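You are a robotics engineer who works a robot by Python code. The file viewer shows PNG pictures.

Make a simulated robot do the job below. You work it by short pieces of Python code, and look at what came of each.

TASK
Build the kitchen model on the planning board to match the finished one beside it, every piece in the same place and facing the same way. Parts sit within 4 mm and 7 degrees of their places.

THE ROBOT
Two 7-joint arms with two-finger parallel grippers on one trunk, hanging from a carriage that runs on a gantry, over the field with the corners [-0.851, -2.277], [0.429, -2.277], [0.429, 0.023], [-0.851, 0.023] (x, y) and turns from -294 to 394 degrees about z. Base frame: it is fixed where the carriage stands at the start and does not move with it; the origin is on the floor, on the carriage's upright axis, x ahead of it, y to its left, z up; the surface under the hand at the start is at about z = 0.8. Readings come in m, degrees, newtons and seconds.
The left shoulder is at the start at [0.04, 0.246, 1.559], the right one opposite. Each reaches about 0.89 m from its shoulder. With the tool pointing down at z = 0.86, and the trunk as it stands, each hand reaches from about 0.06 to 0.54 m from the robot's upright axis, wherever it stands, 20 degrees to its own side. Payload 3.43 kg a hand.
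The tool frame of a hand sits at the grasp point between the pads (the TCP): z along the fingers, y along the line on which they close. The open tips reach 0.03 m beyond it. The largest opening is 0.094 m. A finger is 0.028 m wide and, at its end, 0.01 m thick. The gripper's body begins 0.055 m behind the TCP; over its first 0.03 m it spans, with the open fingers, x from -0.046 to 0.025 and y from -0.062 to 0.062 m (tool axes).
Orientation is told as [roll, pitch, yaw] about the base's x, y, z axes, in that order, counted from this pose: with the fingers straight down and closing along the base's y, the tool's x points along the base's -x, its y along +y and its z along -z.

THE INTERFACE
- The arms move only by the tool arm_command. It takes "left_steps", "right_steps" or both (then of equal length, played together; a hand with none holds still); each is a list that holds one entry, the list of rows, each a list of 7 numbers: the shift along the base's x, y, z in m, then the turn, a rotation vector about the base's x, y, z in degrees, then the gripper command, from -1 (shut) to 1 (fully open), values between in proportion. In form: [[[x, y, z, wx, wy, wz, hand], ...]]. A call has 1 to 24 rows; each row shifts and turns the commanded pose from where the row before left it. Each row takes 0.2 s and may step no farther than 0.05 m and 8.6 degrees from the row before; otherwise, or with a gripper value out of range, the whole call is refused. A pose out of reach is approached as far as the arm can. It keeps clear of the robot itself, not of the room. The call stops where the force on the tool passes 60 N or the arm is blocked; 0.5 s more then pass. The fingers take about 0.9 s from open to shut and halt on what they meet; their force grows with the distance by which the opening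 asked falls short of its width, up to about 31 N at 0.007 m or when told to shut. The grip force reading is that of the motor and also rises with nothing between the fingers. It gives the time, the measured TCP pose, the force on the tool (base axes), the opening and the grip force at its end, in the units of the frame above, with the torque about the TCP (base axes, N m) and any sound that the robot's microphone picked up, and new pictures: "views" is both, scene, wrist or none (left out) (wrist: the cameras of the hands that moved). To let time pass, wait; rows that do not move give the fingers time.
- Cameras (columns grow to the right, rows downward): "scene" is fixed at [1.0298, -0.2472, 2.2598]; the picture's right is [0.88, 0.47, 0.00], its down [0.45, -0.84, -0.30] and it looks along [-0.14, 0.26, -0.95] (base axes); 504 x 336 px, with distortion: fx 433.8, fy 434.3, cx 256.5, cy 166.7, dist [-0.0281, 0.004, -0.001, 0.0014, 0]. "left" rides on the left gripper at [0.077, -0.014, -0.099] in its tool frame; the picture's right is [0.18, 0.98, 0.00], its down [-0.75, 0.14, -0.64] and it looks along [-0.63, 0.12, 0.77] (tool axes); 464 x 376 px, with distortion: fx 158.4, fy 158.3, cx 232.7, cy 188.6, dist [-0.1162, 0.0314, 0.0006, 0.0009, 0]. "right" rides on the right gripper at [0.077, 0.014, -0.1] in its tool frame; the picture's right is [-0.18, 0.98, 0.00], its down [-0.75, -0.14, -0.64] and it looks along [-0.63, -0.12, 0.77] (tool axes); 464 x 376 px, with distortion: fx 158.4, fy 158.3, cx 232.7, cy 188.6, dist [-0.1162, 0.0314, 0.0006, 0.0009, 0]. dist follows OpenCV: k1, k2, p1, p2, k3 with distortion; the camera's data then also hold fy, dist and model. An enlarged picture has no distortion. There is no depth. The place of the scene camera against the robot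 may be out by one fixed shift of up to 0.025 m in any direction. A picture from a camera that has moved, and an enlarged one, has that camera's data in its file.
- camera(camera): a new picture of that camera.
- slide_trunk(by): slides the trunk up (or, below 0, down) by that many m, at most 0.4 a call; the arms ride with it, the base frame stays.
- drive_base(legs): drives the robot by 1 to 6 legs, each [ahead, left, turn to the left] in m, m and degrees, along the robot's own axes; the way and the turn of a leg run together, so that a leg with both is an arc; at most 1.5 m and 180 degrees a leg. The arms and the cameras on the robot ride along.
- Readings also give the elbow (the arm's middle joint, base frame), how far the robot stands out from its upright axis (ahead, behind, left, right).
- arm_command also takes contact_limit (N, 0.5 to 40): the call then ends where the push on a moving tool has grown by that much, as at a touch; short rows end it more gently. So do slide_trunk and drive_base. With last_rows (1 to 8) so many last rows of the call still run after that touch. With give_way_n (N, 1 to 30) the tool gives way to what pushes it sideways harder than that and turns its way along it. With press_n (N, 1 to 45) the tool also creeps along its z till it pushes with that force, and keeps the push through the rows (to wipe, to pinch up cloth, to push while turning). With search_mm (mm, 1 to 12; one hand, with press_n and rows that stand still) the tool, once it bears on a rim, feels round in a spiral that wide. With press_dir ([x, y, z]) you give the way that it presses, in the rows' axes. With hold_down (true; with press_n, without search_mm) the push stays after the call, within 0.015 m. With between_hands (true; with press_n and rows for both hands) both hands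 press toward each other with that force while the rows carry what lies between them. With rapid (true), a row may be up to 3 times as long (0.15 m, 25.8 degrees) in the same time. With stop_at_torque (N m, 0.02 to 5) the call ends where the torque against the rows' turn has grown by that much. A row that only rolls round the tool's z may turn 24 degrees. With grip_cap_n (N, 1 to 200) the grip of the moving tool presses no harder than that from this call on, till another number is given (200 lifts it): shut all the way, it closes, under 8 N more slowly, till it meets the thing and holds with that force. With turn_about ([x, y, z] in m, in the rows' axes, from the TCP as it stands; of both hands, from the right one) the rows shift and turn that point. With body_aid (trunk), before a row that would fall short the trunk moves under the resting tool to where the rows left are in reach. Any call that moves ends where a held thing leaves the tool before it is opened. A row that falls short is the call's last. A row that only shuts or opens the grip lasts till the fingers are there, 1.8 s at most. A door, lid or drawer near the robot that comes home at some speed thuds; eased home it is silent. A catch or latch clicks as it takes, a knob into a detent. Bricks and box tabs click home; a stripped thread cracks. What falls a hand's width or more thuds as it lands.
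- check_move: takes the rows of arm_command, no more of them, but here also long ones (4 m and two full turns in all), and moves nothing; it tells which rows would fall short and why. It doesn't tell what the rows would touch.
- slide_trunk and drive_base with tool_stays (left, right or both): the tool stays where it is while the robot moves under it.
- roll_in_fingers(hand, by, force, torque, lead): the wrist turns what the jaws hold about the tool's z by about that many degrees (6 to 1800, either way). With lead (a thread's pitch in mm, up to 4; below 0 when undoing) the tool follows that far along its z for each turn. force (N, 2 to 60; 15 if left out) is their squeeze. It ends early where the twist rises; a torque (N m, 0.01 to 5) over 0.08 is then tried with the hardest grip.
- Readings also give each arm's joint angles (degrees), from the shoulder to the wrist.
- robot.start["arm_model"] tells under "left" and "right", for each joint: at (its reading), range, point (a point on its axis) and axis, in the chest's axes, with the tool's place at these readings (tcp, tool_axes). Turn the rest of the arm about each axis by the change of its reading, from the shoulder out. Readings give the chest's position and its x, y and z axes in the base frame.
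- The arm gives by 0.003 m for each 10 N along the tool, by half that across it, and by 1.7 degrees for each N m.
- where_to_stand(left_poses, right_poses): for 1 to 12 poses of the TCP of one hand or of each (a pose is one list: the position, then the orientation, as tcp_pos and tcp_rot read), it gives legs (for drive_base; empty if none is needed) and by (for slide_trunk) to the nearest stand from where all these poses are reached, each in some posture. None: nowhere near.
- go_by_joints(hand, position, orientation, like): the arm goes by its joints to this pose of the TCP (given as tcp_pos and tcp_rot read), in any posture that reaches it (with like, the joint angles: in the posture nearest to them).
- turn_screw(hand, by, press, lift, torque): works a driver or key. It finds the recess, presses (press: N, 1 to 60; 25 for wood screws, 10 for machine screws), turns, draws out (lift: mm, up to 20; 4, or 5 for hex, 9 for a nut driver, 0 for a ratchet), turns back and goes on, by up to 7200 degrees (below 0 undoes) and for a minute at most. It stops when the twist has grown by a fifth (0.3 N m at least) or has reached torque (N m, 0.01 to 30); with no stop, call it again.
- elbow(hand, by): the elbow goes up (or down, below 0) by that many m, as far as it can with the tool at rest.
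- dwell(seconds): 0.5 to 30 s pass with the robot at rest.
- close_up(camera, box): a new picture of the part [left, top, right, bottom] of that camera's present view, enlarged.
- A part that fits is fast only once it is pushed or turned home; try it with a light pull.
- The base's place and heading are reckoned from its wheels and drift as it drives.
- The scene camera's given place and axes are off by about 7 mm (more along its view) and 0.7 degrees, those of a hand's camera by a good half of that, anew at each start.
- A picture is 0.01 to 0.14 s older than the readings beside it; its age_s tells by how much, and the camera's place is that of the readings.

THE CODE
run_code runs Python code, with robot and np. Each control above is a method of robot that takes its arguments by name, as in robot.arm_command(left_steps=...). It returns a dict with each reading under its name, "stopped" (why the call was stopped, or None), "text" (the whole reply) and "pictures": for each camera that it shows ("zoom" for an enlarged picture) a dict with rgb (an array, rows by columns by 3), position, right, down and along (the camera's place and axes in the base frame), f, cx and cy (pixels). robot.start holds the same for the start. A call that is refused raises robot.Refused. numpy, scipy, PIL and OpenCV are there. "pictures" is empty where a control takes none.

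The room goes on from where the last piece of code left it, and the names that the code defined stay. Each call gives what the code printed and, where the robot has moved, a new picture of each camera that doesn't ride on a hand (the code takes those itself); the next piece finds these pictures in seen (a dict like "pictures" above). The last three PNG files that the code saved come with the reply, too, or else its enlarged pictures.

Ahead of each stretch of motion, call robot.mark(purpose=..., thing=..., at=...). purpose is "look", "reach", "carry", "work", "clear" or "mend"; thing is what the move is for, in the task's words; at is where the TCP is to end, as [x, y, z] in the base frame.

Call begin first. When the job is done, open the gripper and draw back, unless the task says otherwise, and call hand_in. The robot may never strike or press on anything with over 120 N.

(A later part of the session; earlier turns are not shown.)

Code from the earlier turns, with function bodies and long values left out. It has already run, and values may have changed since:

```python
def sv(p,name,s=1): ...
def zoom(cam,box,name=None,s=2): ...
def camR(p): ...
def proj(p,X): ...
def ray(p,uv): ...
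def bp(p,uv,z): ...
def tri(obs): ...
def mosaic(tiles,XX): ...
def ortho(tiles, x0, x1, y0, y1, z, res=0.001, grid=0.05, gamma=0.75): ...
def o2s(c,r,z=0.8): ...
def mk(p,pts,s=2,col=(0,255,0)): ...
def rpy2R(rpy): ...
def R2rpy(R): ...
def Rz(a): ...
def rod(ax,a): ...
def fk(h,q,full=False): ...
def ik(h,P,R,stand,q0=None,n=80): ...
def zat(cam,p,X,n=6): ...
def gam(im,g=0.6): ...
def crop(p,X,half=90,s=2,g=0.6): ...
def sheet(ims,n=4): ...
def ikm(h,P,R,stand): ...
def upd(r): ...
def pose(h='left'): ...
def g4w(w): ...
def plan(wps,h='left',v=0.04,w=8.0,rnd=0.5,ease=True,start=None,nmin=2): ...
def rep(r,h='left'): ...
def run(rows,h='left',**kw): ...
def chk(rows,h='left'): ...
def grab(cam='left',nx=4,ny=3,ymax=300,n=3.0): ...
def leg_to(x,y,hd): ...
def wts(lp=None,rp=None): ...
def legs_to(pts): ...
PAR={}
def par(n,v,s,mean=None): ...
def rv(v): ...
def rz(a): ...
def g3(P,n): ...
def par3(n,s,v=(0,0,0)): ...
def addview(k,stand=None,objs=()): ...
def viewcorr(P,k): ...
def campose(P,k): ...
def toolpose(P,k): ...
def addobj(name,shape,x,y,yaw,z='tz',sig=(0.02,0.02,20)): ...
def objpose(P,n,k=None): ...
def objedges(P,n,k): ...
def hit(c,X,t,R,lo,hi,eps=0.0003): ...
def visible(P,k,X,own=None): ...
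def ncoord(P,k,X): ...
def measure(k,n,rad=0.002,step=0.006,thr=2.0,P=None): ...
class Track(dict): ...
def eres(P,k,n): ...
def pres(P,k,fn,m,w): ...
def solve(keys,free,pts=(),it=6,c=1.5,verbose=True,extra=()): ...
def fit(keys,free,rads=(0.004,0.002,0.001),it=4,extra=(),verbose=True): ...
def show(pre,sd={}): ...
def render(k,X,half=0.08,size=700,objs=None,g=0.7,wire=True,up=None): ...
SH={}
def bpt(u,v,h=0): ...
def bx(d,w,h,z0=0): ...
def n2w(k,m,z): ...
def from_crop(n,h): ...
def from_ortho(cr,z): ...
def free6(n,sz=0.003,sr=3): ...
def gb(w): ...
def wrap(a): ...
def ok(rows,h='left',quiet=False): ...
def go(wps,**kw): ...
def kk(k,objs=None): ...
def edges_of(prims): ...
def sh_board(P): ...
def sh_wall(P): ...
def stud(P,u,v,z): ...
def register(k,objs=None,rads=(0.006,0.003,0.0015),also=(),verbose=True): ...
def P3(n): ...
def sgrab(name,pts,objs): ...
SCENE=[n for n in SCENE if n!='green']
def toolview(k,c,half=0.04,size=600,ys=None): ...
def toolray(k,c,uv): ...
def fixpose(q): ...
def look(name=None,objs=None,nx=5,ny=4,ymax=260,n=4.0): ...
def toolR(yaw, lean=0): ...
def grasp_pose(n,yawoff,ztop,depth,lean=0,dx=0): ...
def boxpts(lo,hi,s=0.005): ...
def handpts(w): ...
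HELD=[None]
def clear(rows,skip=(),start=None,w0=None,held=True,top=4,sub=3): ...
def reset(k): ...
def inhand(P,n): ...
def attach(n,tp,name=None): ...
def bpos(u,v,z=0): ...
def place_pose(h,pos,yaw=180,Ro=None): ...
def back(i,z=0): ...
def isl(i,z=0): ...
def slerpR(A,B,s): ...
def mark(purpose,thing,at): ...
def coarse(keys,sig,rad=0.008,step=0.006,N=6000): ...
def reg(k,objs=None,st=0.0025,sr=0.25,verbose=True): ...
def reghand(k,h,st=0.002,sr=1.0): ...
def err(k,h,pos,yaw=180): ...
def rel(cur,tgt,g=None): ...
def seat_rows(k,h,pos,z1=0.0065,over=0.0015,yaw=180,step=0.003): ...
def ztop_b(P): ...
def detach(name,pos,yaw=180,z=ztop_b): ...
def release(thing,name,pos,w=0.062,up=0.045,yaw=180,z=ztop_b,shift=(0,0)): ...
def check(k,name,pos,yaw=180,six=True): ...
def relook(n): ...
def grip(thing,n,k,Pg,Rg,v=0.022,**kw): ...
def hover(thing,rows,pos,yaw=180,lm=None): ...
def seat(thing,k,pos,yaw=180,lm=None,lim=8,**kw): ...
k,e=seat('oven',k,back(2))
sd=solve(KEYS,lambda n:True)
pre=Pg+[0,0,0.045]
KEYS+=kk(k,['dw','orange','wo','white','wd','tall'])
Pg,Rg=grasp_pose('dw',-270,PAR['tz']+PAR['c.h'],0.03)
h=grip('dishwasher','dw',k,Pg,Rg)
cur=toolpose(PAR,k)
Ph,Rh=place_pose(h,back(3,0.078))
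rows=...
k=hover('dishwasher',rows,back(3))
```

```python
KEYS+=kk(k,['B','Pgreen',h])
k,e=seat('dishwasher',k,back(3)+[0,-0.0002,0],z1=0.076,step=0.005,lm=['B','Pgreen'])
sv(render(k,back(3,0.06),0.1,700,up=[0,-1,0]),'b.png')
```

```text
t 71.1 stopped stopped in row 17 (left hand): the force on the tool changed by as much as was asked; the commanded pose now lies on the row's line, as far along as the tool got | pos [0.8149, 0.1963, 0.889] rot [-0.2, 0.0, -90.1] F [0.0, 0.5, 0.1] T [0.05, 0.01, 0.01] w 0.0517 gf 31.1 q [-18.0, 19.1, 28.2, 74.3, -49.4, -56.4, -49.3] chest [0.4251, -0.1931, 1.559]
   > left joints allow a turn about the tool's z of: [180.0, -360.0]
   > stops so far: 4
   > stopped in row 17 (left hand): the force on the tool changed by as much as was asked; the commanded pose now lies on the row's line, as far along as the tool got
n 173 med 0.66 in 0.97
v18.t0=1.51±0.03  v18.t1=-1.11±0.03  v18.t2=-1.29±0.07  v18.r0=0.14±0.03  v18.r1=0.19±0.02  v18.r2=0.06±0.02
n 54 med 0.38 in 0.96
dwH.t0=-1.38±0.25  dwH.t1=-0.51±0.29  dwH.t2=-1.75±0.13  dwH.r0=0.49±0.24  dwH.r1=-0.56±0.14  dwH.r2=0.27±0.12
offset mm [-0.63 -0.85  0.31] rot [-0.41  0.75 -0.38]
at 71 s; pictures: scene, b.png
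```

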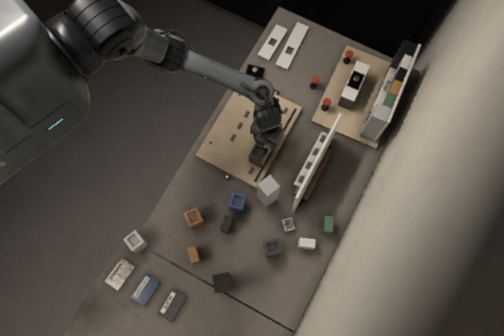

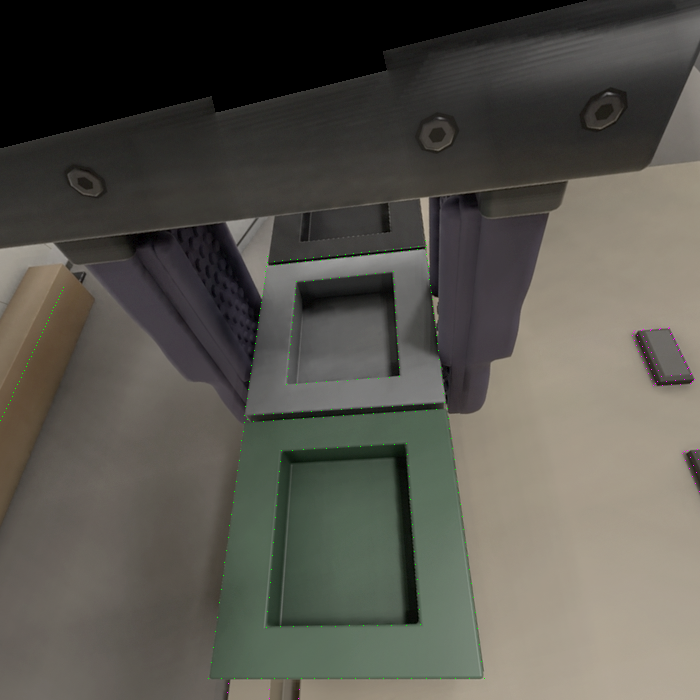

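```python
r=release('dishwasher','Pdw',back(3),w=0.064)
k=look();reg(k,['B','Pgreen','Poven']);check(k,'Pdw',back(3),six=False);KEYS+=kk(k,['B','Pgreen','Poven','Pdw'])
Pg,Rg=grasp_pose('orange',-90,PAR['tz']+PAR['c.h'],0.03);print(Pg,R2rpy(Rg))
cur=toolpose(PAR,k);pre=Pg+[0,0,0.045]
rows=plan([(cur[0]*0.6+pre*0.4+[0,0,0.015],slerpR(cur[1],Rg,0.4)),(pre,Rg,g4w(0.068))],start=cur)
assert clear(rows,start=cur)>0.005 and ok(rows)
mark('reach','orange base unit',Pg);r=run(rows)
k=relook('orange');sv(render(k,[*P3('orange')[0],0.86],0.1,500),'b.png')
```

```text
clear: Pdw/f- 7.8@1, Pdw/f+ 8.3@1, Poven/f- 13.6@1, Poven/f+ 14.0@3 of 4
t 73.0 stopped None | pos [0.8149, 0.1962, 0.9338] rot [-0.2, 0.0, -90.1] F [0.3, -0.2, -0.2] T [0.0, 0.03, -0.04] w 0.0637 gf 0.1 q [-18.6, 16.9, 35.1, 82.8, -62.6, -62.7, -41.3] chest [0.4251, -0.1931, 1.559]
   > left joints allow a turn about the tool's z of: [180.0, -360.0]
   > stops so far: 4
n 252 med 0.53 in 0.92
v19.t0=0.99±0.04  v19.t1=0.04±0.04  v19.t2=-0.03±0.05  v19.r0=-0.06±0.03  v19.r1=-0.02±0.02  v19.r2=-0.00±0.02
n 55 med 0.8 in 0.8
Pdw offset mm [ 0.13 -0.73  0.  ] rot [ 0.    0.   -0.06]
[ 0.7313 -0.1423  0.8737] [  0.      0.    -35.677]
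clear: Poven/f+ 15.2@2, Pdw/f+ 15.8@1, orange/f- 16.1@11, Pdw/f- 17.3@1 of 11
11 rows: every row is in reach
t 76.2 stopped None | pos [0.7325, -0.1428, 0.9184] rot [0.0, 0.4, -35.5] F [0.4, -0.8, -0.2] T [-0.02, -0.01, 0.03] w 0.0678 gf 0.1 q [-19.3, 7.8, -20.8, 95.9, -0.6, -75.3, 7.4] chest [0.4251, -0.1932, 1.559]
   > left joints allow a turn about the tool's z of: [320.0, -90.0]
   > stops so far: 4
n 376 med 0.48 in 0.98
v20.t0=-0.07±0.04  v20.t1=-0.21±0.03  v20.t2=-0.03±0.03  v20.r0=0.08±0.02  v20.r1=0.08±0.02  v20.r2=-0.06±0.01
n 86 med 0.38 in 1.0
orange moved [-0.01 -0.01] -0.21
at 76 s; pictures: scene, b.png
```

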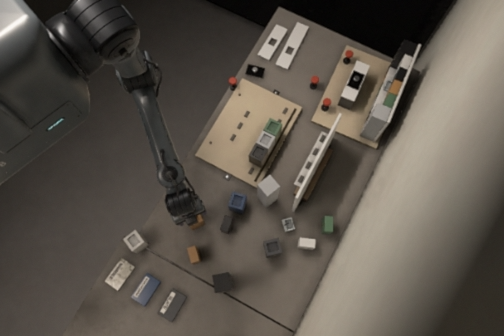

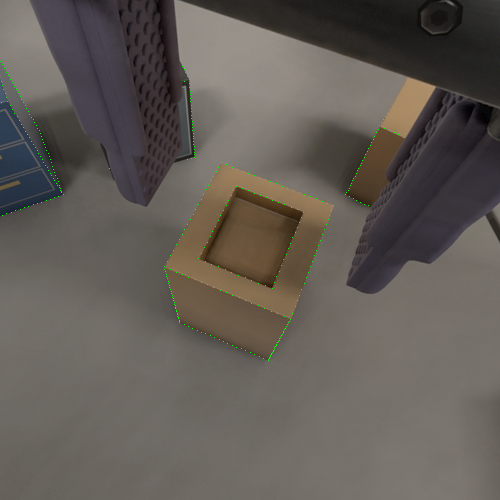

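```python
KEYS+=kk(k,['orange','wo','wd','blue','tall'])
Pg,Rg=grasp_pose('orange',-90,PAR['tz']+PAR['c.h'],0.03)
h=grip('orange base unit','orange',k,Pg,Rg)
k=look();reg(k);reghand(k,h)
cur=toolpose(PAR,k);Ph,Rh=place_pose(h,back(5,0.010)+[0,0.005,0]);print(Ph,R2rpy(Rh))
rows=plan([(cur[0]+[0,0.005,0.045],cur[1]),((0.72,0.2,0.925),slerpR(cur[1],Rh,0.75)),((0.745,0.315,0.915),Rh),(Ph+[0,0.004,0.004],Rh),(Ph,Rh)],start=cur,v=0.04,rnd=0.4)
c=clear(rows,start=cur,top=6);assert ok(rows) and c>0.002
k=hover('orange base unit',rows,back(5));sv(render(k,back(5,0.05),0.1,700,up=[0,1,0]),'b.png')
```

```text
clear: orange/f+ 9.6@2, orange/f- 10.1@4 of 4
t 78.5 stopped None | pos [0.7323, -0.1418, 0.8749] rot [-0.3, -0.2, -35.9] F [0.7, 0.3, 0.2] T [0.03, 0.04, 0.02] w 0.0517 gf 30.8 q [-16.8, 6.8, -20.9, 86.3, -1.0, -67.9, 7.0] chest [0.4251, -0.1932, 1.559]
   > left joints allow a turn about the tool's z of: [320.0, -70.0]
   > stops so far: 4
n 162 med 0.45 in 0.96
v21.t0=-0.80±0.07  v21.t1=0.16±0.08  v21.t2=-0.03±0.04  v21.r0=0.17±0.03  v21.r1=0.19±0.04  v21.r2=0.01±0.02
n 86 med 0.48 in 0.99
orangeH.t0=-0.06±0.06  orangeH.t1=0.24±0.08  orangeH.t2=0.23±0.08  orangeH.r0=-0.08±0.07  orangeH.r1=0.16±0.05  orangeH.r2=0.12±0.09
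[0.8148 0.3043 0.8993] [-0.0847 -0.163  90.0948]
clear: table/held 4.8@1, Pgreen/held 6.4@21, B/held 6.7@21, Pgreen/f- 15.0@18, Pgreen/f+ 17.3@21 of 21
21 rows: every row is in reach
t 83.8 stopped None | pos [0.8143, 0.3055, 0.9005] rot [-0.3, -0.4, 90.2] F [1.6, -0.4, -1.2] T [-0.03, 0.02, 0.04] w 0.0514 gf 30.7 q [-6.1, 8.7, 60.3, 68.1, -28.4, -69.9, 77.0] chest [0.4251, -0.1933, 1.5593]
   > left joints allow a turn about the tool's z of: [360.0, -250.0]
   > stops so far: 4
n 181 med 0.61 in 0.95
v22.t0=-0.88±0.03  v22.t1=-0.86±0.02  v22.t2=0.22±0.07  v22.r0=0.08±0.03  v22.r1=-0.08±0.02  v22.r2=-0.08±0.01
n 62 med 0.74 in 0.95
orangeH.t0=-0.19±0.20  orangeH.t1=-0.13±0.27  orangeH.t2=0.05±0.10  orangeH.r0=0.18±0.22  orangeH.r1=-0.03±0.13  orangeH.r2=-0.05±0.12
offset mm [ 0.68  5.89 10.59] rot [ 0.61 -0.4   0.19]
at 84 s; pictures: scene, b.png
```

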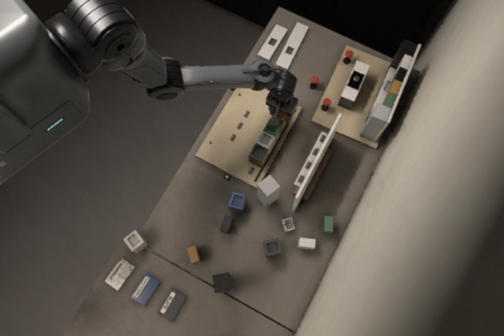

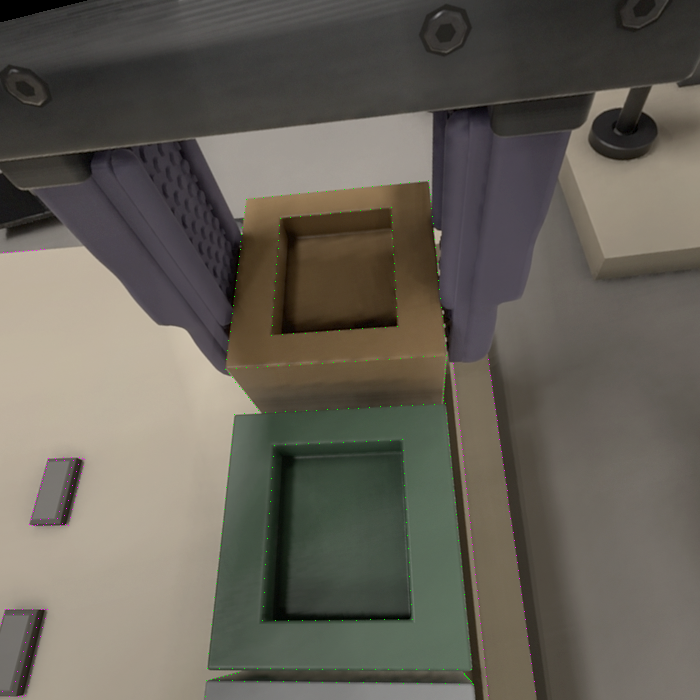

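```python
solve([('v21',h),(k,h)],(h+'.',));err(k,h,back(5));KEYS+=kk(k,['B','Pgreen','Pdw'])
k,e=seat('orange base unit',k,back(5),z1=0.008,lm=['B','Pgreen','Pdw']);assert abs(e[2])<0.0013
r=release('orange base unit','Porange',back(5),w=0.064)
k=look();reg(k,['B','Pgreen','Pdw']);check(k,'Porange',back(5),six=False);KEYS+=kk(k,['B','Pgreen','Porange'])
sv(render(k,back(5,0.05),0.1,500,up=[0,1,0]),'b.png')
# sink as a rough box for clearance
SH['sink']=lambda P:[bx(P['s.d'],P['s.w'],P['s.h'],P['s.z0']),('hole',(P['s.b0'],-P['s.bw']/2,0),(P['s.b1'],P['s.bw']/2,P['s.h'])),bx(P['s.ld'],P['s.lw'],P['s.z0']),('occ',(-0.016,-0.002,P['s.h']),(0.002,0.002,P['s.h']+0.024))]
for n,v,s in [('s.d',0.034,0.002),('s.w',0.041,0.002),('s.h',0.02,0.003),('s.z0',0.008,0.003),('s.b0',-0.008,0.002),('s.b1',0.014,0.002),('s.bw',0.033,0.002),('s.ld',0.025,0.003),('s.lw',0.031,0.003)]: par(n,v,s)
c,a,e=from_crop('sink',0.02);print(c,a,e);addobj('sink','sink',c[0],c[1],a);SCENE.append('sink')
Pg,Rg=grasp_pose('dg',90,PAR['tz']+PAR['c.h'],0.03);print(Pg,R2rpy(Rg))
cur=toolpose(PAR,k);pre=Pg+[0,0,0.045]
rows=plan([((0.83,0.22,1.0),toolR(80)),((0.88,0.08,1.035),toolR(62)),((0.97,-0.05,1.02),toolR(45)),(pre+[0,0,0.03],Rg),(pre,Rg,g4w(0.068))],start=cur)
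clear(rows,start=cur,top=6);ok(rows)
```

```text
n 148 med 0.58 in 0.97
offset mm [ 0.31  5.77 10.51] rot [ 0.47 -0.11  0.13]
t 85.2 stopped None | pos [0.8142, 0.3002, 0.8908] rot [0.0, 0.2, 90.1] F [-1.5, -0.9, 5.6] T [0.03, 0.06, -0.03] w 0.0514 gf 30.9 q [-5.8, 8.9, 59.4, 66.1, -27.4, -68.8, 76.7] chest [0.425, -0.1931, 1.5594]
   > left joints allow a turn about the tool's z of: [360.0, -250.0]
   > stops so far: 4
n 186 med 0.66 in 0.95
v23.t0=-0.55±0.03  v23.t1=-0.18±0.02  v23.t2=-1.47±0.06  v23.r0=0.09±0.03  v23.r1=0.08±0.02  v23.r2=-0.05±0.02
n 54 med 0.44 in 0.96
orangeH.t0=-0.24±0.26  orangeH.t1=0.18±0.32  orangeH.t2=0.07±0.14  orangeH.r0=-0.03±0.26  orangeH.r1=-0.08±0.15  orangeH.r2=0.04±0.13
offset mm [0.04 0.   0.62] rot [0.05 0.27 0.13]
clear: Porange/f- 7.6@1, Porange/f+ 8.5@1, Pgreen/f- 15.1@1, Pgreen/f+ 15.4@3 of 4
t 87.4 stopped None | pos [0.8133, 0.299, 0.931] rot [0.0, 0.2, 90.0] F [-0.1, -0.4, 0.6] T [0.0, 0.05, 0.05] w 0.0646 gf 0.2 q [-4.9, 5.2, 64.6, 76.2, -31.9, -77.0, 77.0] chest [0.4252, -0.1931, 1.5593]
   > left joints allow a turn about the tool's z of: [360.0, -260.0]
   > stops so far: 4
n 221 med 0.54 in 0.95
v24.t0=1.15±0.04  v24.t1=-0.23±0.04  v24.t2=-0.91±0.08  v24.r0=0.14±0.03  v24.r1=0.06±0.02  v24.r2=-0.05±0.02
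n 54 med 0.68 in 0.98
Porange offset mm [ 0.05 -0.06  0.  ] rot [0.   0.   0.12]
[ 1.0109 -0.0087  0.8225] 42.50774763321459 [0.0336 0.0398 0.034  0.0399]
[ 1.0008 -0.1041  0.8737] [ 0.      0.     41.4724]
clear: fridge/f+ 13.3@11, Porange/f+ 17.4@1, dg/f- 18.1@16, dg/f+ 18.1@16, Porange/f- 18.1@1, Pgreen/f+ 18.6@1 of 16
16 rows: every row is in reach
at 87 s; pictures: scene, b.png
```

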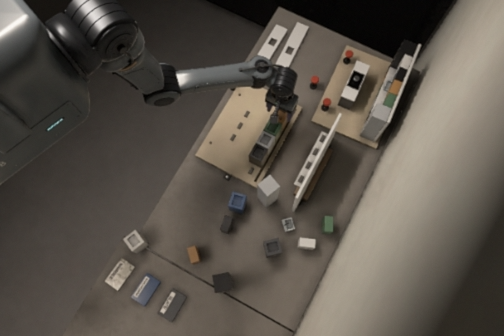

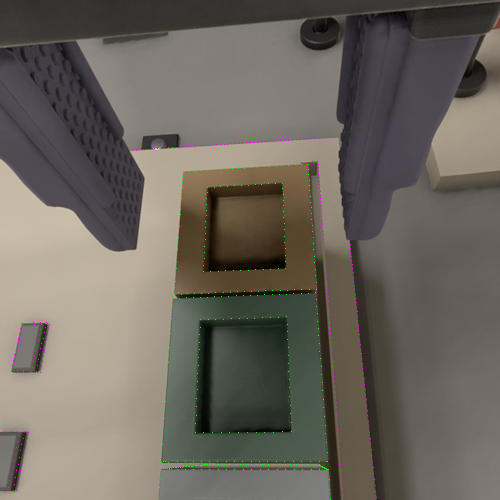

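```python
rows=plan([((0.83,0.22,1.005),toolR(80)),((0.88,0.08,1.045),toolR(62)),((0.975,-0.055,1.035),toolR(45)),(pre+[0,0,0.03],Rg),(pre,Rg,g4w(0.068))],start=cur)
assert clear(rows,start=cur)>0.01 and ok(rows)
mark('reach','dark grey base unit',Pg);r=run(rows)
k=relook('dg');sv(render(k,[1.02,-0.05,0.84],0.12,900),'b.png')
```

```text
clear: Porange/f+ 17.6@1, dg/f- 18.1@16, dg/f+ 18.1@16, Porange/f- 18.3@1 of 16
16 rows: every row is in reach
t 91.2 stopped None | pos [1.0009, -0.1026, 0.9202] rot [-0.2, -0.2, 41.3] F [-0.4, 0.4, 0.4] T [0.0, 0.03, 0.01] w 0.0681 gf 0.0 q [19.8, 8.4, -2.8, 52.0, -25.7, -69.4, 85.5] chest [0.4241, -0.1933, 1.5599]
   > left joints allow a turn about the tool's z of: [360.0, -260.0]
   > stops so far: 4
n 382 med 0.62 in 0.93
v25.t0=-0.79±0.05  v25.t1=-0.81±0.04  v25.t2=-0.49±0.06  v25.r0=0.01±0.02  v25.r1=0.19±0.02  v25.r2=0.01±0.01
n 81 med 0.49 in 1.0
dg moved [ 0.03 -0.05] 0.07
at 91 s; pictures: scene, b.png
```

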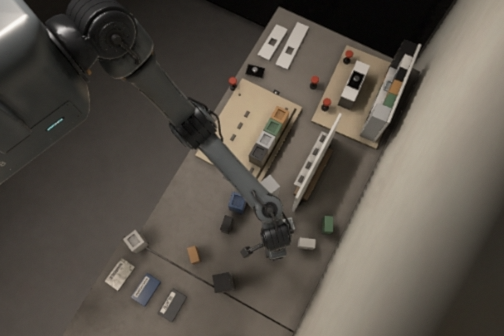

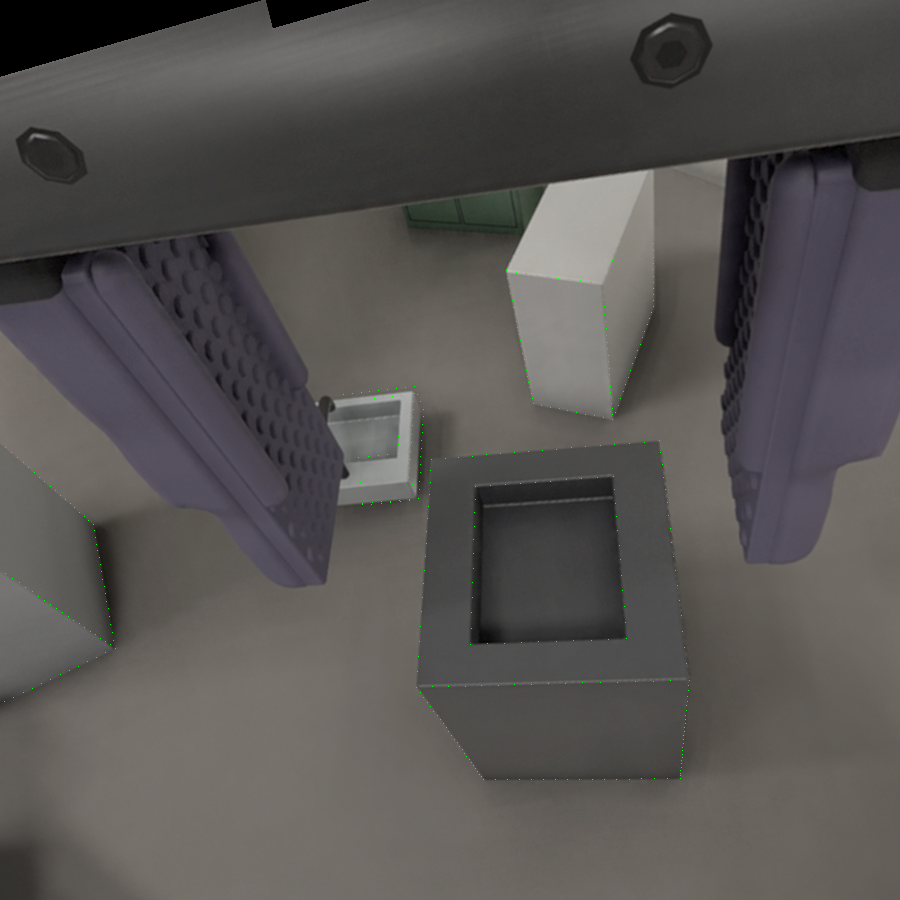

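```python
KEYS+=kk(k,['dg','ww','fridge','wg'])
Pg,Rg=grasp_pose('dg',90,PAR['tz']+PAR['c.h'],0.03)
h=grip('dark grey base unit','dg',k,Pg,Rg)
k=look();reg(k);reghand(k,h);kg=k
cur=toolpose(PAR,k);Ph,Rh=place_pose(h,isl(1,0.009));print(Ph,R2rpy(Rh))
rows=plan([(cur[0]+[-0.01,0,0.05],cur[1]),((0.9,-0.11,0.96),slerpR(cur[1],Rh,0.25)),((0.78,-0.07,0.965),slerpR(cur[1],Rh,0.55)),((0.705,0.09,0.93),slerpR(cur[1],Rh,0.92)),(Ph+[0,-0.005,0.012],Rh),(Ph,Rh)],start=cur,v=0.04,rnd=0.4)
c=clear(rows,start=cur,top=6);ok(rows)
sv(render(k,Pg+[0,0,-0.02],0.08,300),'b.png')
```

```text
clear: dg/f- 9.2@2, dg/f+ 10.1@4 of 4
t 93.6 stopped None | pos [1.0016, -0.104, 0.8752] rot [-0.1, -0.1, 41.8] F [-0.2, 0.6, 0.6] T [-0.04, 0.05, 0.0] w 0.0514 gf 31.1 q [26.7, 7.9, -7.9, 33.9, -20.3, -58.0, 82.9] chest [0.424, -0.1933, 1.5596]
   > left joints allow a turn about the tool's z of: [290.0, -180.0]
   > stops so far: 4
n 147 med 0.49 in 0.97
v26.t0=0.75±0.11  v26.t1=0.48±0.08  v26.t2=0.65±0.19  v26.r0=-0.22±0.04  v26.r1=-0.05±0.04  v26.r2=-0.01±0.03
n 86 med 0.45 in 0.99
dgH.t0=0.65±0.06  dgH.t1=-0.40±0.09  dgH.t2=0.38±0.07  dgH.r0=0.46±0.08  dgH.r1=0.04±0.05  dgH.r2=0.16±0.09
[0.6994 0.1713 0.8985] [  0.4588  -0.0417 -89.8708]
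clear: B/held 5.7@21, table/held 5.9@1, blue/held 15.1@13 of 21
21 rows: every row is in reach
at 94 s; pictures: scene, b.png
```

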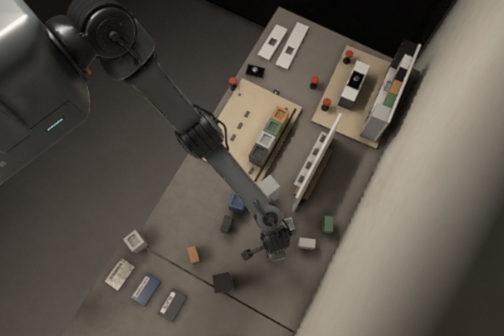

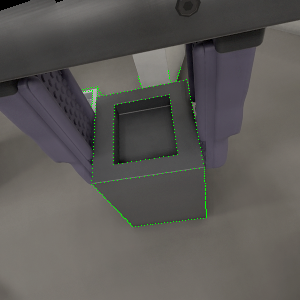

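```python
k=hover('dark grey base unit',rows,isl(1));sv(render(k,isl(1,0.02),0.1,700,up=[0,-1,0]),'b.png')
```

```text
t 98.3 stopped None | pos [0.7002, 0.1727, 0.8967] rot [0.3, -0.5, -90.2] F [0.4, -0.1, 0.4] T [-0.01, 0.01, 0.01] w 0.0514 gf 31.4 q [-34.0, 57.3, -22.5, 93.9, -29.5, -29.7, 2.3] chest [0.4241, -0.1933, 1.5595]
   > left joints allow a turn about the tool's z of: [190.0, -250.0]
   > stops so far: 4
n 298 med 0.77 in 0.98
v27.t0=0.22±0.05  v27.t1=-0.56±0.05  v27.t2=-0.85±0.05  v27.r0=-0.19±0.03  v27.r1=-0.06±0.03  v27.r2=-0.08±0.02
n 86 med 0.72 in 0.85
dgH.t0=1.34±0.09  dgH.t1=-0.48±0.10  dgH.t2=0.14±0.08  dgH.r0=0.50±0.08  dgH.r1=0.42±0.07  dgH.r2=0.05±0.10
offset mm [0.68 1.06 7.98] rot [-0.1   0.16 -0.16]
at 98 s; pictures: scene, b.png
```

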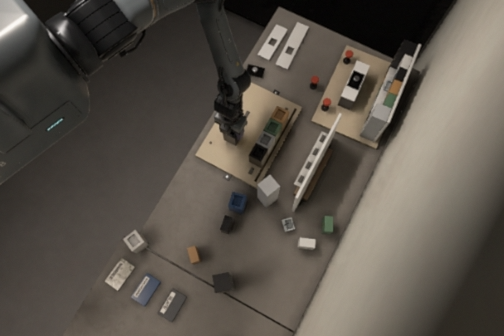

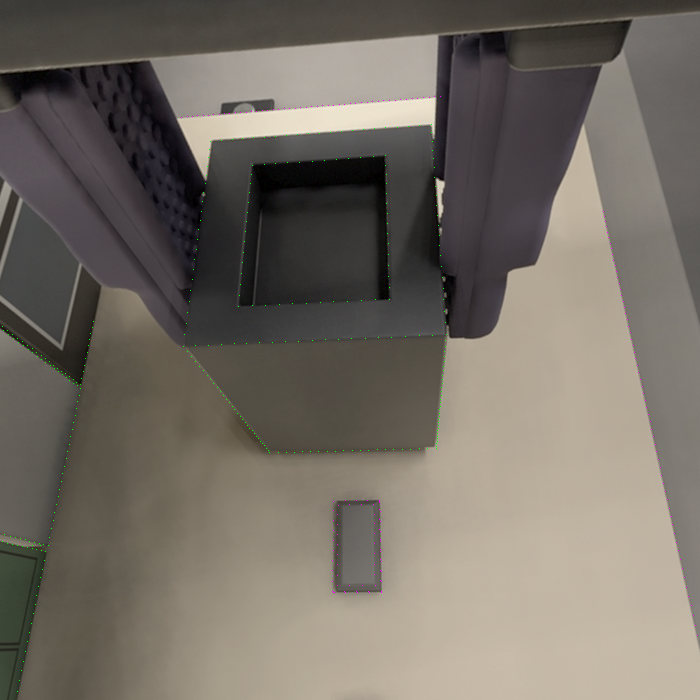

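```python
solve([(kg,h),(k,h)],(h+'.',));err(k,h,isl(1));KEYS+=kk(k,['B','Poven','Pdw','Pgreen'])
k,e=seat('dark grey base unit',k,isl(1));assert abs(e[2])<0.0013
r=release('dark grey base unit','Pdg',isl(1),w=0.064)
k=look();reg(k,['B','Pgreen','Pdw','Poven']);check(k,'Pdg',isl(1),six=False);KEYS+=kk(k,['B','Pgreen','Pdw','Poven','Pdg'])
sd=solve(KEYS,lambda n:True);show(('tz','B.','left','b.','P'),sd)
Pg,Rg=grasp_pose('white',-90,PAR['tz']+PAR['c.h'],0.03);print(Pg,R2rpy(Rg))
cur=toolpose(PAR,k);pre=Pg+[0,0,0.045]
rows=plan([(cur[0]*0.6+pre*0.4+[0.02,0,0.01],slerpR(cur[1],Rg,0.4)),(pre,Rg,g4w(0.068))],start=cur)
assert clear(rows,start=cur)>0.005 and ok(rows)
mark('reach','white base unit',Pg);r=run(rows)
k=relook('white');sv(render(k,[*P3('white')[0],0.86],0.1,500),'b.png')
```

```text
n 172 med 0.66 in 0.94
offset mm [0.83 0.51 7.83] rot [-0.43  0.06 -0.17]
t 99.4 stopped None | pos [0.6993, 0.1708, 0.8894] rot [0.4, 0.0, -90.1] F [-1.5, -0.5, 6.7] T [-0.15, 0.17, 0.01] w 0.0514 gf 30.7 q [-32.8, 56.0, -23.4, 92.5, -29.1, -30.3, 1.2] chest [0.4241, -0.1931, 1.5597]
   > left joints allow a turn about the tool's z of: [190.0, -240.0]
   > stops so far: 4
n 280 med 0.78 in 0.99
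v28.t0=0.73±0.05  v28.t1=0.86±0.05  v28.t2=-0.79±0.06  v28.r0=-0.06±0.03  v28.r1=-0.01±0.03  v28.r2=-0.10±0.02
n 86 med 0.62 in 0.95
dgH.t0=0.75±0.06  dgH.t1=-0.33±0.09  dgH.t2=0.22±0.08  dgH.r0=0.38±0.08  dgH.r1=-0.04±0.05  dgH.r2=-0.02±0.10
offset mm [-0.07  0.72  0.42] rot [-0.    0.01 -0.11]
clear: Pdg/f+ 7.9@1, Pdg/f- 8.1@1 of 4
t 101.7 stopped None | pos [0.6991, 0.171, 0.933] rot [0.5, 0.3, -90.0] F [0.5, -0.3, 0.4] T [0.01, 0.02, -0.03] w 0.0643 gf 0.1 q [-39.1, 62.6, -19.4, 102.0, -30.3, -31.6, 8.1] chest [0.424, -0.1932, 1.5595]
   > left joints allow a turn about the tool's z of: [190.0, -250.0]
   > stops so far: 4
n 295 med 0.68 in 0.95
v29.t0=1.37±0.08  v29.t1=0.77±0.08  v29.t2=0.91±0.06  v29.r0=-0.01±0.03  v29.r1=-0.04±0.04  v29.r2=-0.06±0.03
n 85 med 0.7 in 0.99
Pdg offset mm [0.19 0.59 0.  ] rot [0.   0.   0.18]
n 11552 med 0.41 in 0.95
tz=802.14±0.93  b.th=15.58±0.06  b.back=46.35±0.05  b.front=200.18±0.17  b.hw=169.92±0.14  b.p=51.03±0.04  b.su=6.49±0.01  b.sv=11.97±0.01  b.sh=3.20±0.03  b.isl=114.95±0.10  b.s0=24.05±0.03  b.s1=33.16±0.04  b.sl=153.57±0.15  B.x=814.40±0.18  B.y=223.10±0.19  B.a=0.02±0.05  left.t0=-2.41±0.19  left.t1=0.63±0.67  left.t2=4.29±0.63  left.r0=-0.00±0.02  left.r1=0.06±0.04  left.r2=-0.08±0.04  b.ch=1.47±0.01  b.sh2=4.70±0.03  Pgreen.x=814.33±0.20  Pgreen.y=248.51±0.20  Pgreen.a=180.36±0.06  Pgreen.z=0.03±0.04  Pgreen.rp=-0.05±0.04  Pgreen.rq=0.02±0.03  Poven.x=814.33±0.18  Poven.y=146.29±0.19  Poven.a=180.04±0.09  Poven.z=0.42±0.07  Poven.rp=-0.02±0.07  Poven.rq=-0.03±0.06  Pdw.x=814.56±0.17  Pdw.y=196.96±0.19  Pdw.a=180.00±0.07  Porange.x=814.47±0.22  Porange.y=299.59±0.23  Porange.a=180.16±0.13  Pdg.x=699.62±0.20  Pdg.y=172.64±0.22  Pdg.a=180.13±0.12
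[ 0.6041 -0.297   0.8735] [  0.       0.     -22.0227]
clear: Pdg/f+ 15.5@2, white/f- 15.7@14, Pdg/f- 16.2@1, white/f+ 18.1@14 of 14
14 rows: every row is in reach
t 105.1 stopped None | pos [0.6049, -0.3002, 0.9191] rot [0.0, 0.1, -21.7] F [0.6, 0.4, -0.7] T [-0.01, 0.0, 0.0] w 0.0684 gf 0.1 q [-4.8, 6.3, -59.2, 85.0, 3.5, -77.2, 54.3] chest [0.424, -0.1932, 1.5595]
   > left joints allow a turn about the tool's z of: [360.0, -110.0]
   > stops so far: 4
n 226 med 0.38 in 1.0
v30.t0=0.79±0.06  v30.t1=-0.50±0.04  v30.t2=-0.83±0.12  v30.r0=0.04±0.03  v30.r1=0.03±0.03  v30.r2=0.07±0.01
n 86 med 0.27 in 1.0
white moved [0.02 0.03] 0.21
at 105 s; pictures: scene, b.png
```

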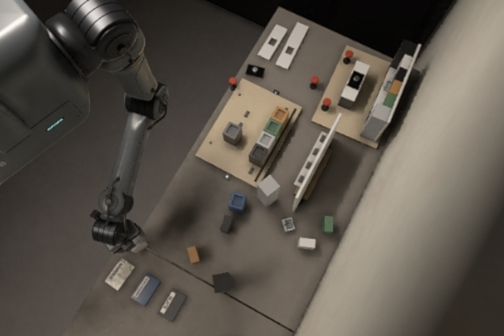

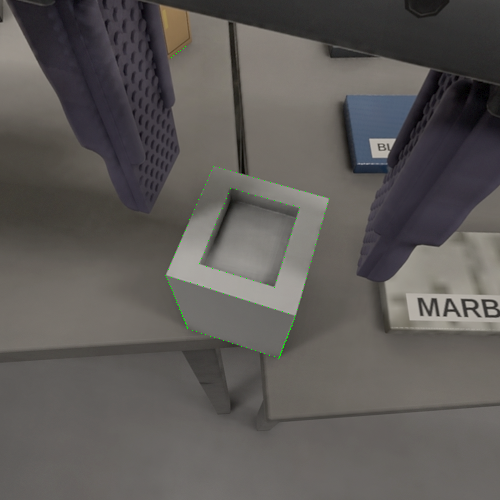

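```python
Pg,Rg=grasp_pose('white',-90,PAR['tz']+PAR['c.h'],0.03)
h=grip('white base unit','white',k,Pg,Rg)
k=look();reghand(k,h);kg=k;reg(k,[h]) if False else None
cur=pose();Ph,Rh=place_pose(h,isl(2,0.010)+[0,0.006,0]);print(Ph,R2rpy(Rh))
rows=plan([(cur[0]+[0.003,0.005,0.045],cur[1]),((0.68,0.08,0.975),slerpR(cur[1],Rh,0.7)),(Ph+[0,0.004,0.078],Rh),(Ph+[0,0.003,0.03],Rh),(Ph,Rh)],start=cur,v=0.04,rnd=0.4)
c=clear(rows,start=cur,top=6);assert ok(rows) and c>0.002
k=hover('white base unit',rows,isl(2));sv(render(k,isl(2,0.05),0.1,600,up=[0,1,0]),'b.png')
```

```text
clear: white/f+ 8.1@2, white/f- 10.1@4 of 4
t 107.7 stopped None | pos [0.6032, -0.2975, 0.8768] rot [-0.7, -0.3, -22.0] F [-1.1, -0.5, 6.6] T [-0.23, 0.05, -0.03] w 0.0492 gf 31.1 q [-4.3, 4.5, -58.4, 76.1, 3.1, -69.2, 53.7] chest [0.424, -0.1934, 1.5595]
   > left joints allow a turn about the tool's z of: [350.0, -80.0]
   > stops so far: 4
n 79 med 0.39 in 0.92
whiteH.t0=-0.81±0.06  whiteH.t1=2.62±0.08  whiteH.t2=1.87±0.09  whiteH.r0=-2.68±0.07  whiteH.r1=0.11±0.05  whiteH.r2=0.25±0.11
[0.6987 0.2281 0.901 ] [-2.677  -0.1072 90.2718]
clear: table/held 5.5@1, Pdg/held 5.5@17, B/held 6.8@19, Pdg/f+ 16.6@19, Pdg/f- 16.7@19 of 19
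19 rows: every row is in reach
t 112.4 stopped None | pos [0.7006, 0.2301, 0.8988] rot [-2.2, 0.1, 90.6] F [-0.3, -0.5, 0.0] T [0.02, -0.02, -0.02] w 0.049 gf 30.4 q [-28.4, 0.6, 48.8, 87.1, -45.1, -57.6, 106.6] chest [0.424, -0.1933, 1.5604]
   > left joints allow a turn about the tool's z of: [360.0, -70.0]
   > stops so far: 4
n 287 med 0.44 in 0.97
v32.t0=0.08±0.02  v32.t1=0.34±0.02  v32.t2=-0.59±0.04  v32.r0=-0.15±0.03  v32.r1=0.02±0.02  v32.r2=0.01±0.01
n 55 med 0.37 in 0.93
whiteH.t0=-0.86±0.19  whiteH.t1=2.33±0.24  whiteH.t2=2.08±0.11  whiteH.r0=-2.45±0.21  whiteH.r1=0.12±0.12  whiteH.r2=0.28±0.13
offset mm [2.16 7.67 5.71] rot [-0.32  0.52  0.23]
at 112 s; pictures: scene, b.png
```

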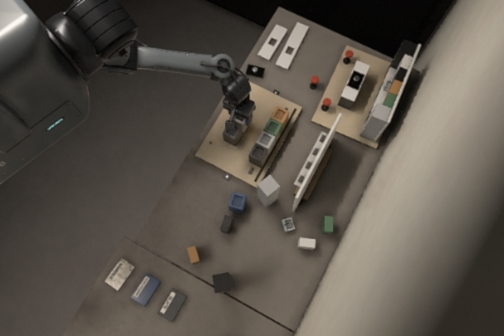

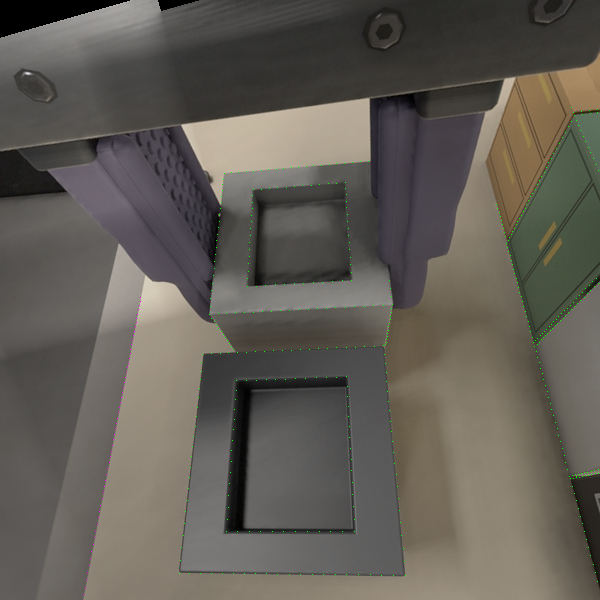

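```python
KEYS+=kk(k,['B','Pdg','Pgreen','Porange'])
cur=toolpose(PAR,k);t1=place_pose(h,isl(2,0.0075));a=np.array(rel(cur,t1));a2=a.copy();a2[:6]/=2
rows=[list(a2),list(a2)]+[[0,0,-0.003,0,0,0,-1]]*3
mark('carry','white base unit',place_pose(h,isl(2))[0]);r=run(rows,contact_limit=8)
k=look();reg(k,['B','Pdg','Pgreen','Porange']);reghand(k,h);err(k,h,isl(2))
sv(render(k,isl(2,0.05),0.1,600,up=[0,1,0]),'b.png')
```

```text
t 114.2 stopped stopped in row 5 (left hand): the force on the tool changed by as much as was asked; the commanded pose now lies on the row's line, as far along as the tool got | pos [0.6968, 0.2228, 0.8927] rot [-2.7, -0.1, 90.4] F [1.2, -0.9, 0.1] T [-0.02, 0.01, -0.01] w 0.049 gf 30.8 q [-29.3, -0.2, 47.1, 87.5, -42.2, -56.4, 105.4] chest [0.424, -0.1933, 1.5604]
   > left joints allow a turn about the tool's z of: [360.0, -60.0]
   > stops so far: 4
   > stopped in row 5 (left hand): the force on the tool changed by as much as was asked; the commanded pose now lies on the row's line, as far along as the tool got
n 138 med 0.48 in 0.93
v33.t0=0.06±0.03  v33.t1=-0.45±0.03  v33.t2=0.23±0.05  v33.r0=-0.12±0.06  v33.r1=0.04±0.03  v33.r2=0.05±0.02
n 44 med 0.39 in 0.95
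whiteH.t0=-1.76±0.37  whiteH.t1=2.23±0.36  whiteH.t2=2.70±0.20  whiteH.r0=-2.12±0.28  whiteH.r1=-0.32±0.19  whiteH.r2=0.54±0.15
offset mm [-0.61  1.26 -0.16] rot [ 0.32 -0.38 -0.07]
at 114 s; pictures: scene, b.png
```

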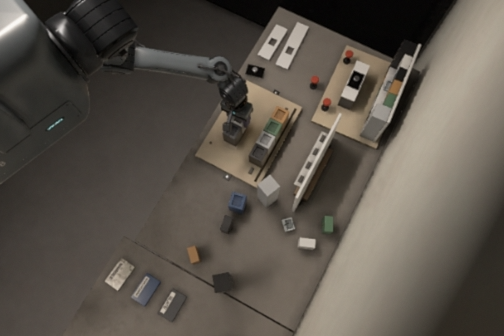

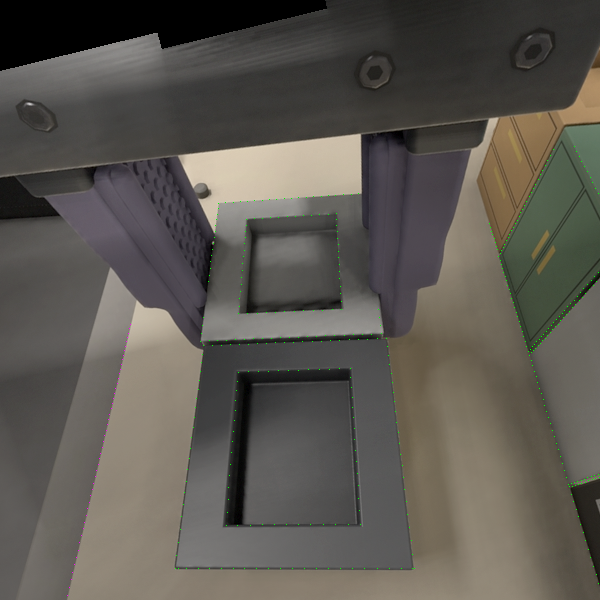

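```python
r=release('white base unit','Pwhite',isl(2),w=0.064)
k=look();reg(k,['B','Pgreen','Pdg','Porange']);check(k,'Pwhite',isl(2));KEYS+=kk(k,['B','Pgreen','Porange','Pdg','Pwhite'])
Pg,Rg=grasp_pose('blue',-90,PAR['tz']+PAR['c.h'],0.04);print(Pg,R2rpy(Rg))
cur=toolpose(PAR,k);pre=Pg+[0,0,0.055]
rows=plan([((0.745,0.1,0.945),slerpR(cur[1],Rg,0.5)),(pre+[-0.02,0,0.008],Rg),(pre,Rg,g4w(0.068))],start=cur)
assert clear(rows,start=cur)>0.005 and ok(rows)
mark('reach','blue base unit',Pg);r=run(rows)
k=relook('blue');sv(render(k,[*P3('blue')[0],0.86],0.1,500),'b.png')
```

```text
clear: Pwhite/f- 5.8@1, Pwhite/f+ 9.2@1, Pdg/f- 12.9@1, Pdg/f+ 14.6@1 of 4
t 116.0 stopped None | pos [0.6963, 0.2219, 0.937] rot [-2.7, -0.1, 90.4] F [-0.3, 0.1, 0.4] T [0.01, 0.0, 0.05] w 0.0642 gf 0.2 q [-28.4, -3.8, 54.4, 96.3, -54.8, -62.7, 111.4] chest [0.4241, -0.1932, 1.5604]
   > left joints allow a turn about the tool's z of: [360.0, -40.0]
   > stops so far: 4
n 166 med 0.33 in 0.98
v34.t0=0.05±0.05  v34.t1=0.17±0.05  v34.t2=-0.94±0.07  v34.r0=-0.05±0.05  v34.r1=0.08±0.03  v34.r2=-0.03±0.02
n 54 med 0.2 in 1.0
Pwhite offset mm [-1.    0.15  0.58] rot [-0.1   0.15  0.31]
[ 0.8303 -0.0275  0.8635] [  0.      0.    102.717]
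clear: Pwhite/f+ 17.2@1, blue/f- 17.8@9, Pdg/f+ 18.0@1, blue/f+ 18.1@9 of 9
9 rows: every row is in reach
t 118.3 stopped None | pos [0.8318, -0.0266, 0.9186] rot [-0.3, -0.3, 102.2] F [0.1, 0.6, -0.1] T [-0.02, -0.01, 0.0] w 0.0678 gf 0.0 q [-14.8, 1.8, 8.3, 90.7, -14.4, -75.7, 128.8] chest [0.425, -0.1932, 1.5611]
   > left joints allow a turn about the tool's z of: [360.0, -90.0]
   > stops so far: 4
n 272 med 0.63 in 0.91
v35.t0=-1.57±0.04  v35.t1=0.34±0.04  v35.t2=-0.65±0.06  v35.r0=0.05±0.03  v35.r1=0.13±0.02  v35.r2=-0.02±0.01
n 86 med 0.39 in 0.91
blue moved [ 0.01 -0.02] -0.02
at 118 s; pictures: scene, b.png
```

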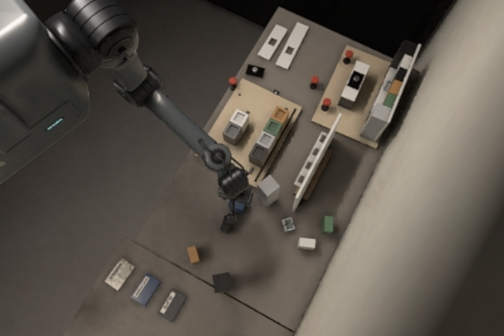

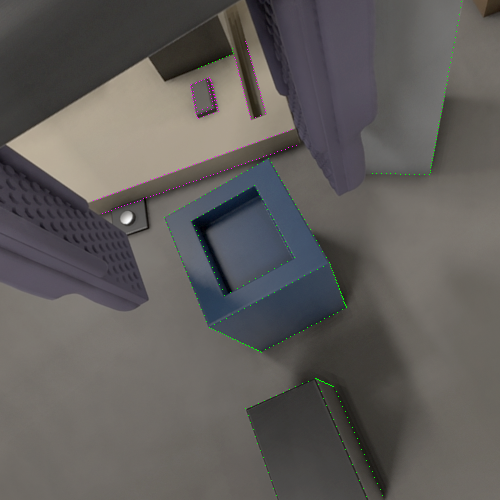

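```python
Pg,Rg=grasp_pose('blue',-90,PAR['tz']+PAR['c.h'],0.04)
h=grip('blue base unit','blue',k,Pg,Rg)
k=look();reg(k);reghand(k,h);kg=k
cur=toolpose(PAR,k);Ph,Rh=place_pose(h,isl(3,0.011)+[0,0.005,0]);print(Ph,R2rpy(Rh))
rows=plan([(cur[0]+[-0.012,0.0,0.05],cur[1]),((0.76,0.06,0.968),slerpR(cur[1],Rh,0.6)),(Ph+[0,0.006,0.078],Rh),(Ph+[0,0.004,0.03],Rh),(Ph,Rh)],start=cur,v=0.035,rnd=0.4)
c=clear(rows,start=cur,top=6);assert ok(rows) and c>0.002
k=hover('blue base unit',rows,isl(3));sv(render(k,isl(3,0.05),0.1,600,up=[0,1,0]),'b.png')
```

```text
clear: blue/f+ 9.2@2, blue/f- 10.1@5, fridge/plate 18.4@1, fridge/wrist 21.4@5 of 5
t 121.0 stopped None | pos [0.8291, -0.0283, 0.8615] rot [-0.3, -0.2, 102.8] F [0.5, 0.4, -0.5] T [0.0, -0.01, 0.01] w 0.0521 gf 30.9 q [-11.3, 3.4, 5.2, 77.9, -10.3, -66.4, 127.9] chest [0.425, -0.1931, 1.5611]
   > left joints allow a turn about the tool's z of: [360.0, -80.0]
   > stops so far: 4
n 100 med 0.63 in 0.95
v36.t0=0.35±0.04  v36.t1=-0.49±0.05  v36.t2=-0.08±0.13  v36.r0=0.37±0.06  v36.r1=-0.27±0.05  v36.r2=0.01±0.02
n 78 med 0.57 in 0.85
blueH.t0=0.03±0.06  blueH.t1=-0.07±0.08  blueH.t2=-1.15±0.08  blueH.r0=0.31±0.07  blueH.r1=0.04±0.06  blueH.r2=-0.04±0.09
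[0.6997 0.2791 0.8889] [ 0.3082 -0.0434 89.9776]
clear: table/held 5.3@1, Pwhite/held 5.9@16, B/held 7.8@16, Pwhite/f+ 17.1@16, Pwhite/f- 17.1@16, Pdg/held 17.9@11 of 16
16 rows: every row is in reach
t 124.7 stopped None | pos [0.6985, 0.2779, 0.8855] rot [0.8, 0.6, 90.3] F [0.0, -1.6, -0.3] T [-0.01, 0.02, 0.03] w 0.0521 gf 31.2 q [-20.2, 0.8, 61.2, 78.3, -43.5, -63.4, 90.8] chest [0.4243, -0.1938, 1.5599]
   > left joints allow a turn about the tool's z of: [360.0, -250.0]
   > stops so far: 4
n 265 med 0.47 in 0.96
v37.t0=-1.10±0.02  v37.t1=0.67±0.02  v37.t2=-0.06±0.04  v37.r0=-0.04±0.03  v37.r1=0.23±0.02  v37.r2=0.14±0.01
n 52 med 0.6 in 0.92
blueH.t0=0.22±0.23  blueH.t1=0.17±0.31  blueH.t2=-0.92±0.10  blueH.r0=0.18±0.26  blueH.r1=0.30±0.15  blueH.r2=-0.04±0.11
offset mm [-2.    3.66  7.74] rot [-0.91  0.84  0.37]
at 125 s; pictures: scene, b.png
```

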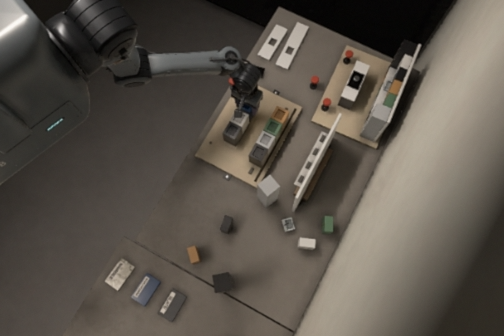

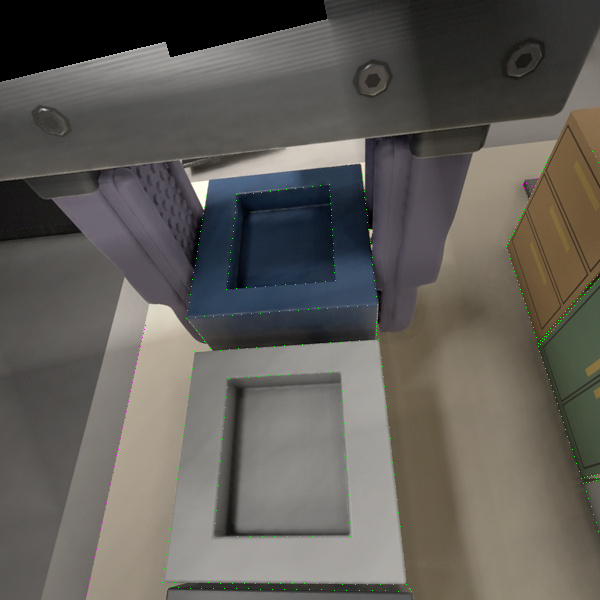

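```python
solve([(kg,h),(k,h)],(h+'.',));err(k,h,isl(3));KEYS+=kk(k,['B','Pdg','Pwhite','Pgreen','Porange'])
k,e=seat('blue base unit',k,isl(3)+[0,0.0002,0],z1=0.008,lm=['B','Pdg','Pwhite','Pgreen','Porange'])
sv(render(k,isl(3,0.05),0.1,600,up=[0,1,0]),'b.png')
```

```text
n 130 med 0.65 in 0.91
offset mm [-1.75  3.85  7.86] rot [-0.72  0.67  0.38]
t 126.3 stopped stopped in row 5 (left hand): the force on the tool changed by as much as was asked; the commanded pose now lies on the row's line, as far along as the tool got | pos [0.6995, 0.2745, 0.8822] rot [0.2, -0.4, 89.8] F [-0.5, -0.9, -0.1] T [-0.03, 0.03, -0.01] w 0.0521 gf 30.5 q [-21.1, 0.6, 58.9, 78.7, -40.7, -61.9, 90.0] chest [0.4243, -0.1938, 1.5598]
   > left joints allow a turn about the tool's z of: [360.0, -250.0]
   > stops so far: 4
   > stopped in row 5 (left hand): the force on the tool changed by as much as was asked; the commanded pose now lies on the row's line, as far along as the tool got
n 230 med 0.43 in 0.99
v38.t0=-0.01±0.02  v38.t1=-0.19±0.02  v38.t2=-0.55±0.04  v38.r0=-0.04±0.03  v38.r1=0.21±0.02  v38.r2=0.07±0.01
n 50 med 0.48 in 0.92
blueH.t0=0.17±0.25  blueH.t1=0.46±0.31  blueH.t2=-0.90±0.11  blueH.r0=-0.10±0.26  blueH.r1=0.28±0.16  blueH.r2=-0.13±0.11
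offset mm [0.03 0.36 3.95] rot [ 0.01  0.52 -0.05]
at 126 s; pictures: scene, b.png
```

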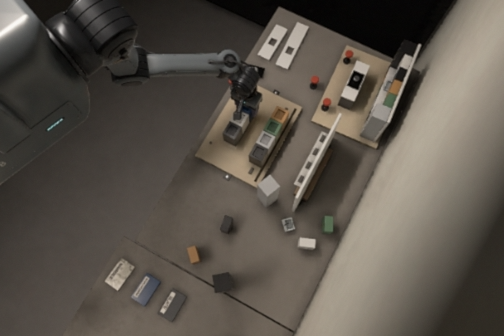

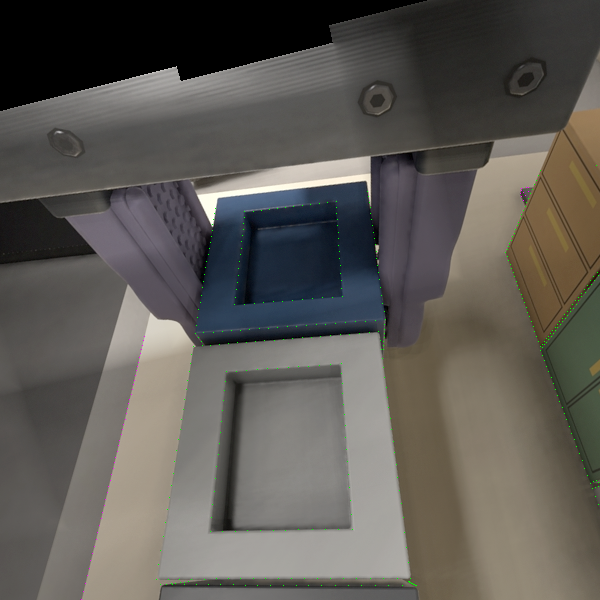

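```python
solve([(kg,h)],(h+'.',));show(h);err(k,h,isl(3))
sgrab('s2',[isl(3,0.04),isl(1,0.04),back(3,0.04)],SCENE[:-1])
sv(render(kg,objpose(PAR,h,kg)[0]+[0,0,0.04],0.06,800,up=[0,1,0]),'a.png')
sv(render(k,isl(3,0.06),0.045,800,up=[0,1,0]),'b.png')
sv(render('s2',isl(2,0.05),0.1,800,up=[1,0,0]),'c.png')
```

```text
n 78 med 0.57 in 0.86
blueH.t0=0.03  blueH.t1=-0.06  blueH.t2=-1.14  blueH.r0=0.31  blueH.r1=0.06  blueH.r2=-0.05
offset mm [0.55 0.69 4.19] rot [ 0.23  0.12 -0.13]
at 126 s; pictures: a.png, b.png, c.png
```

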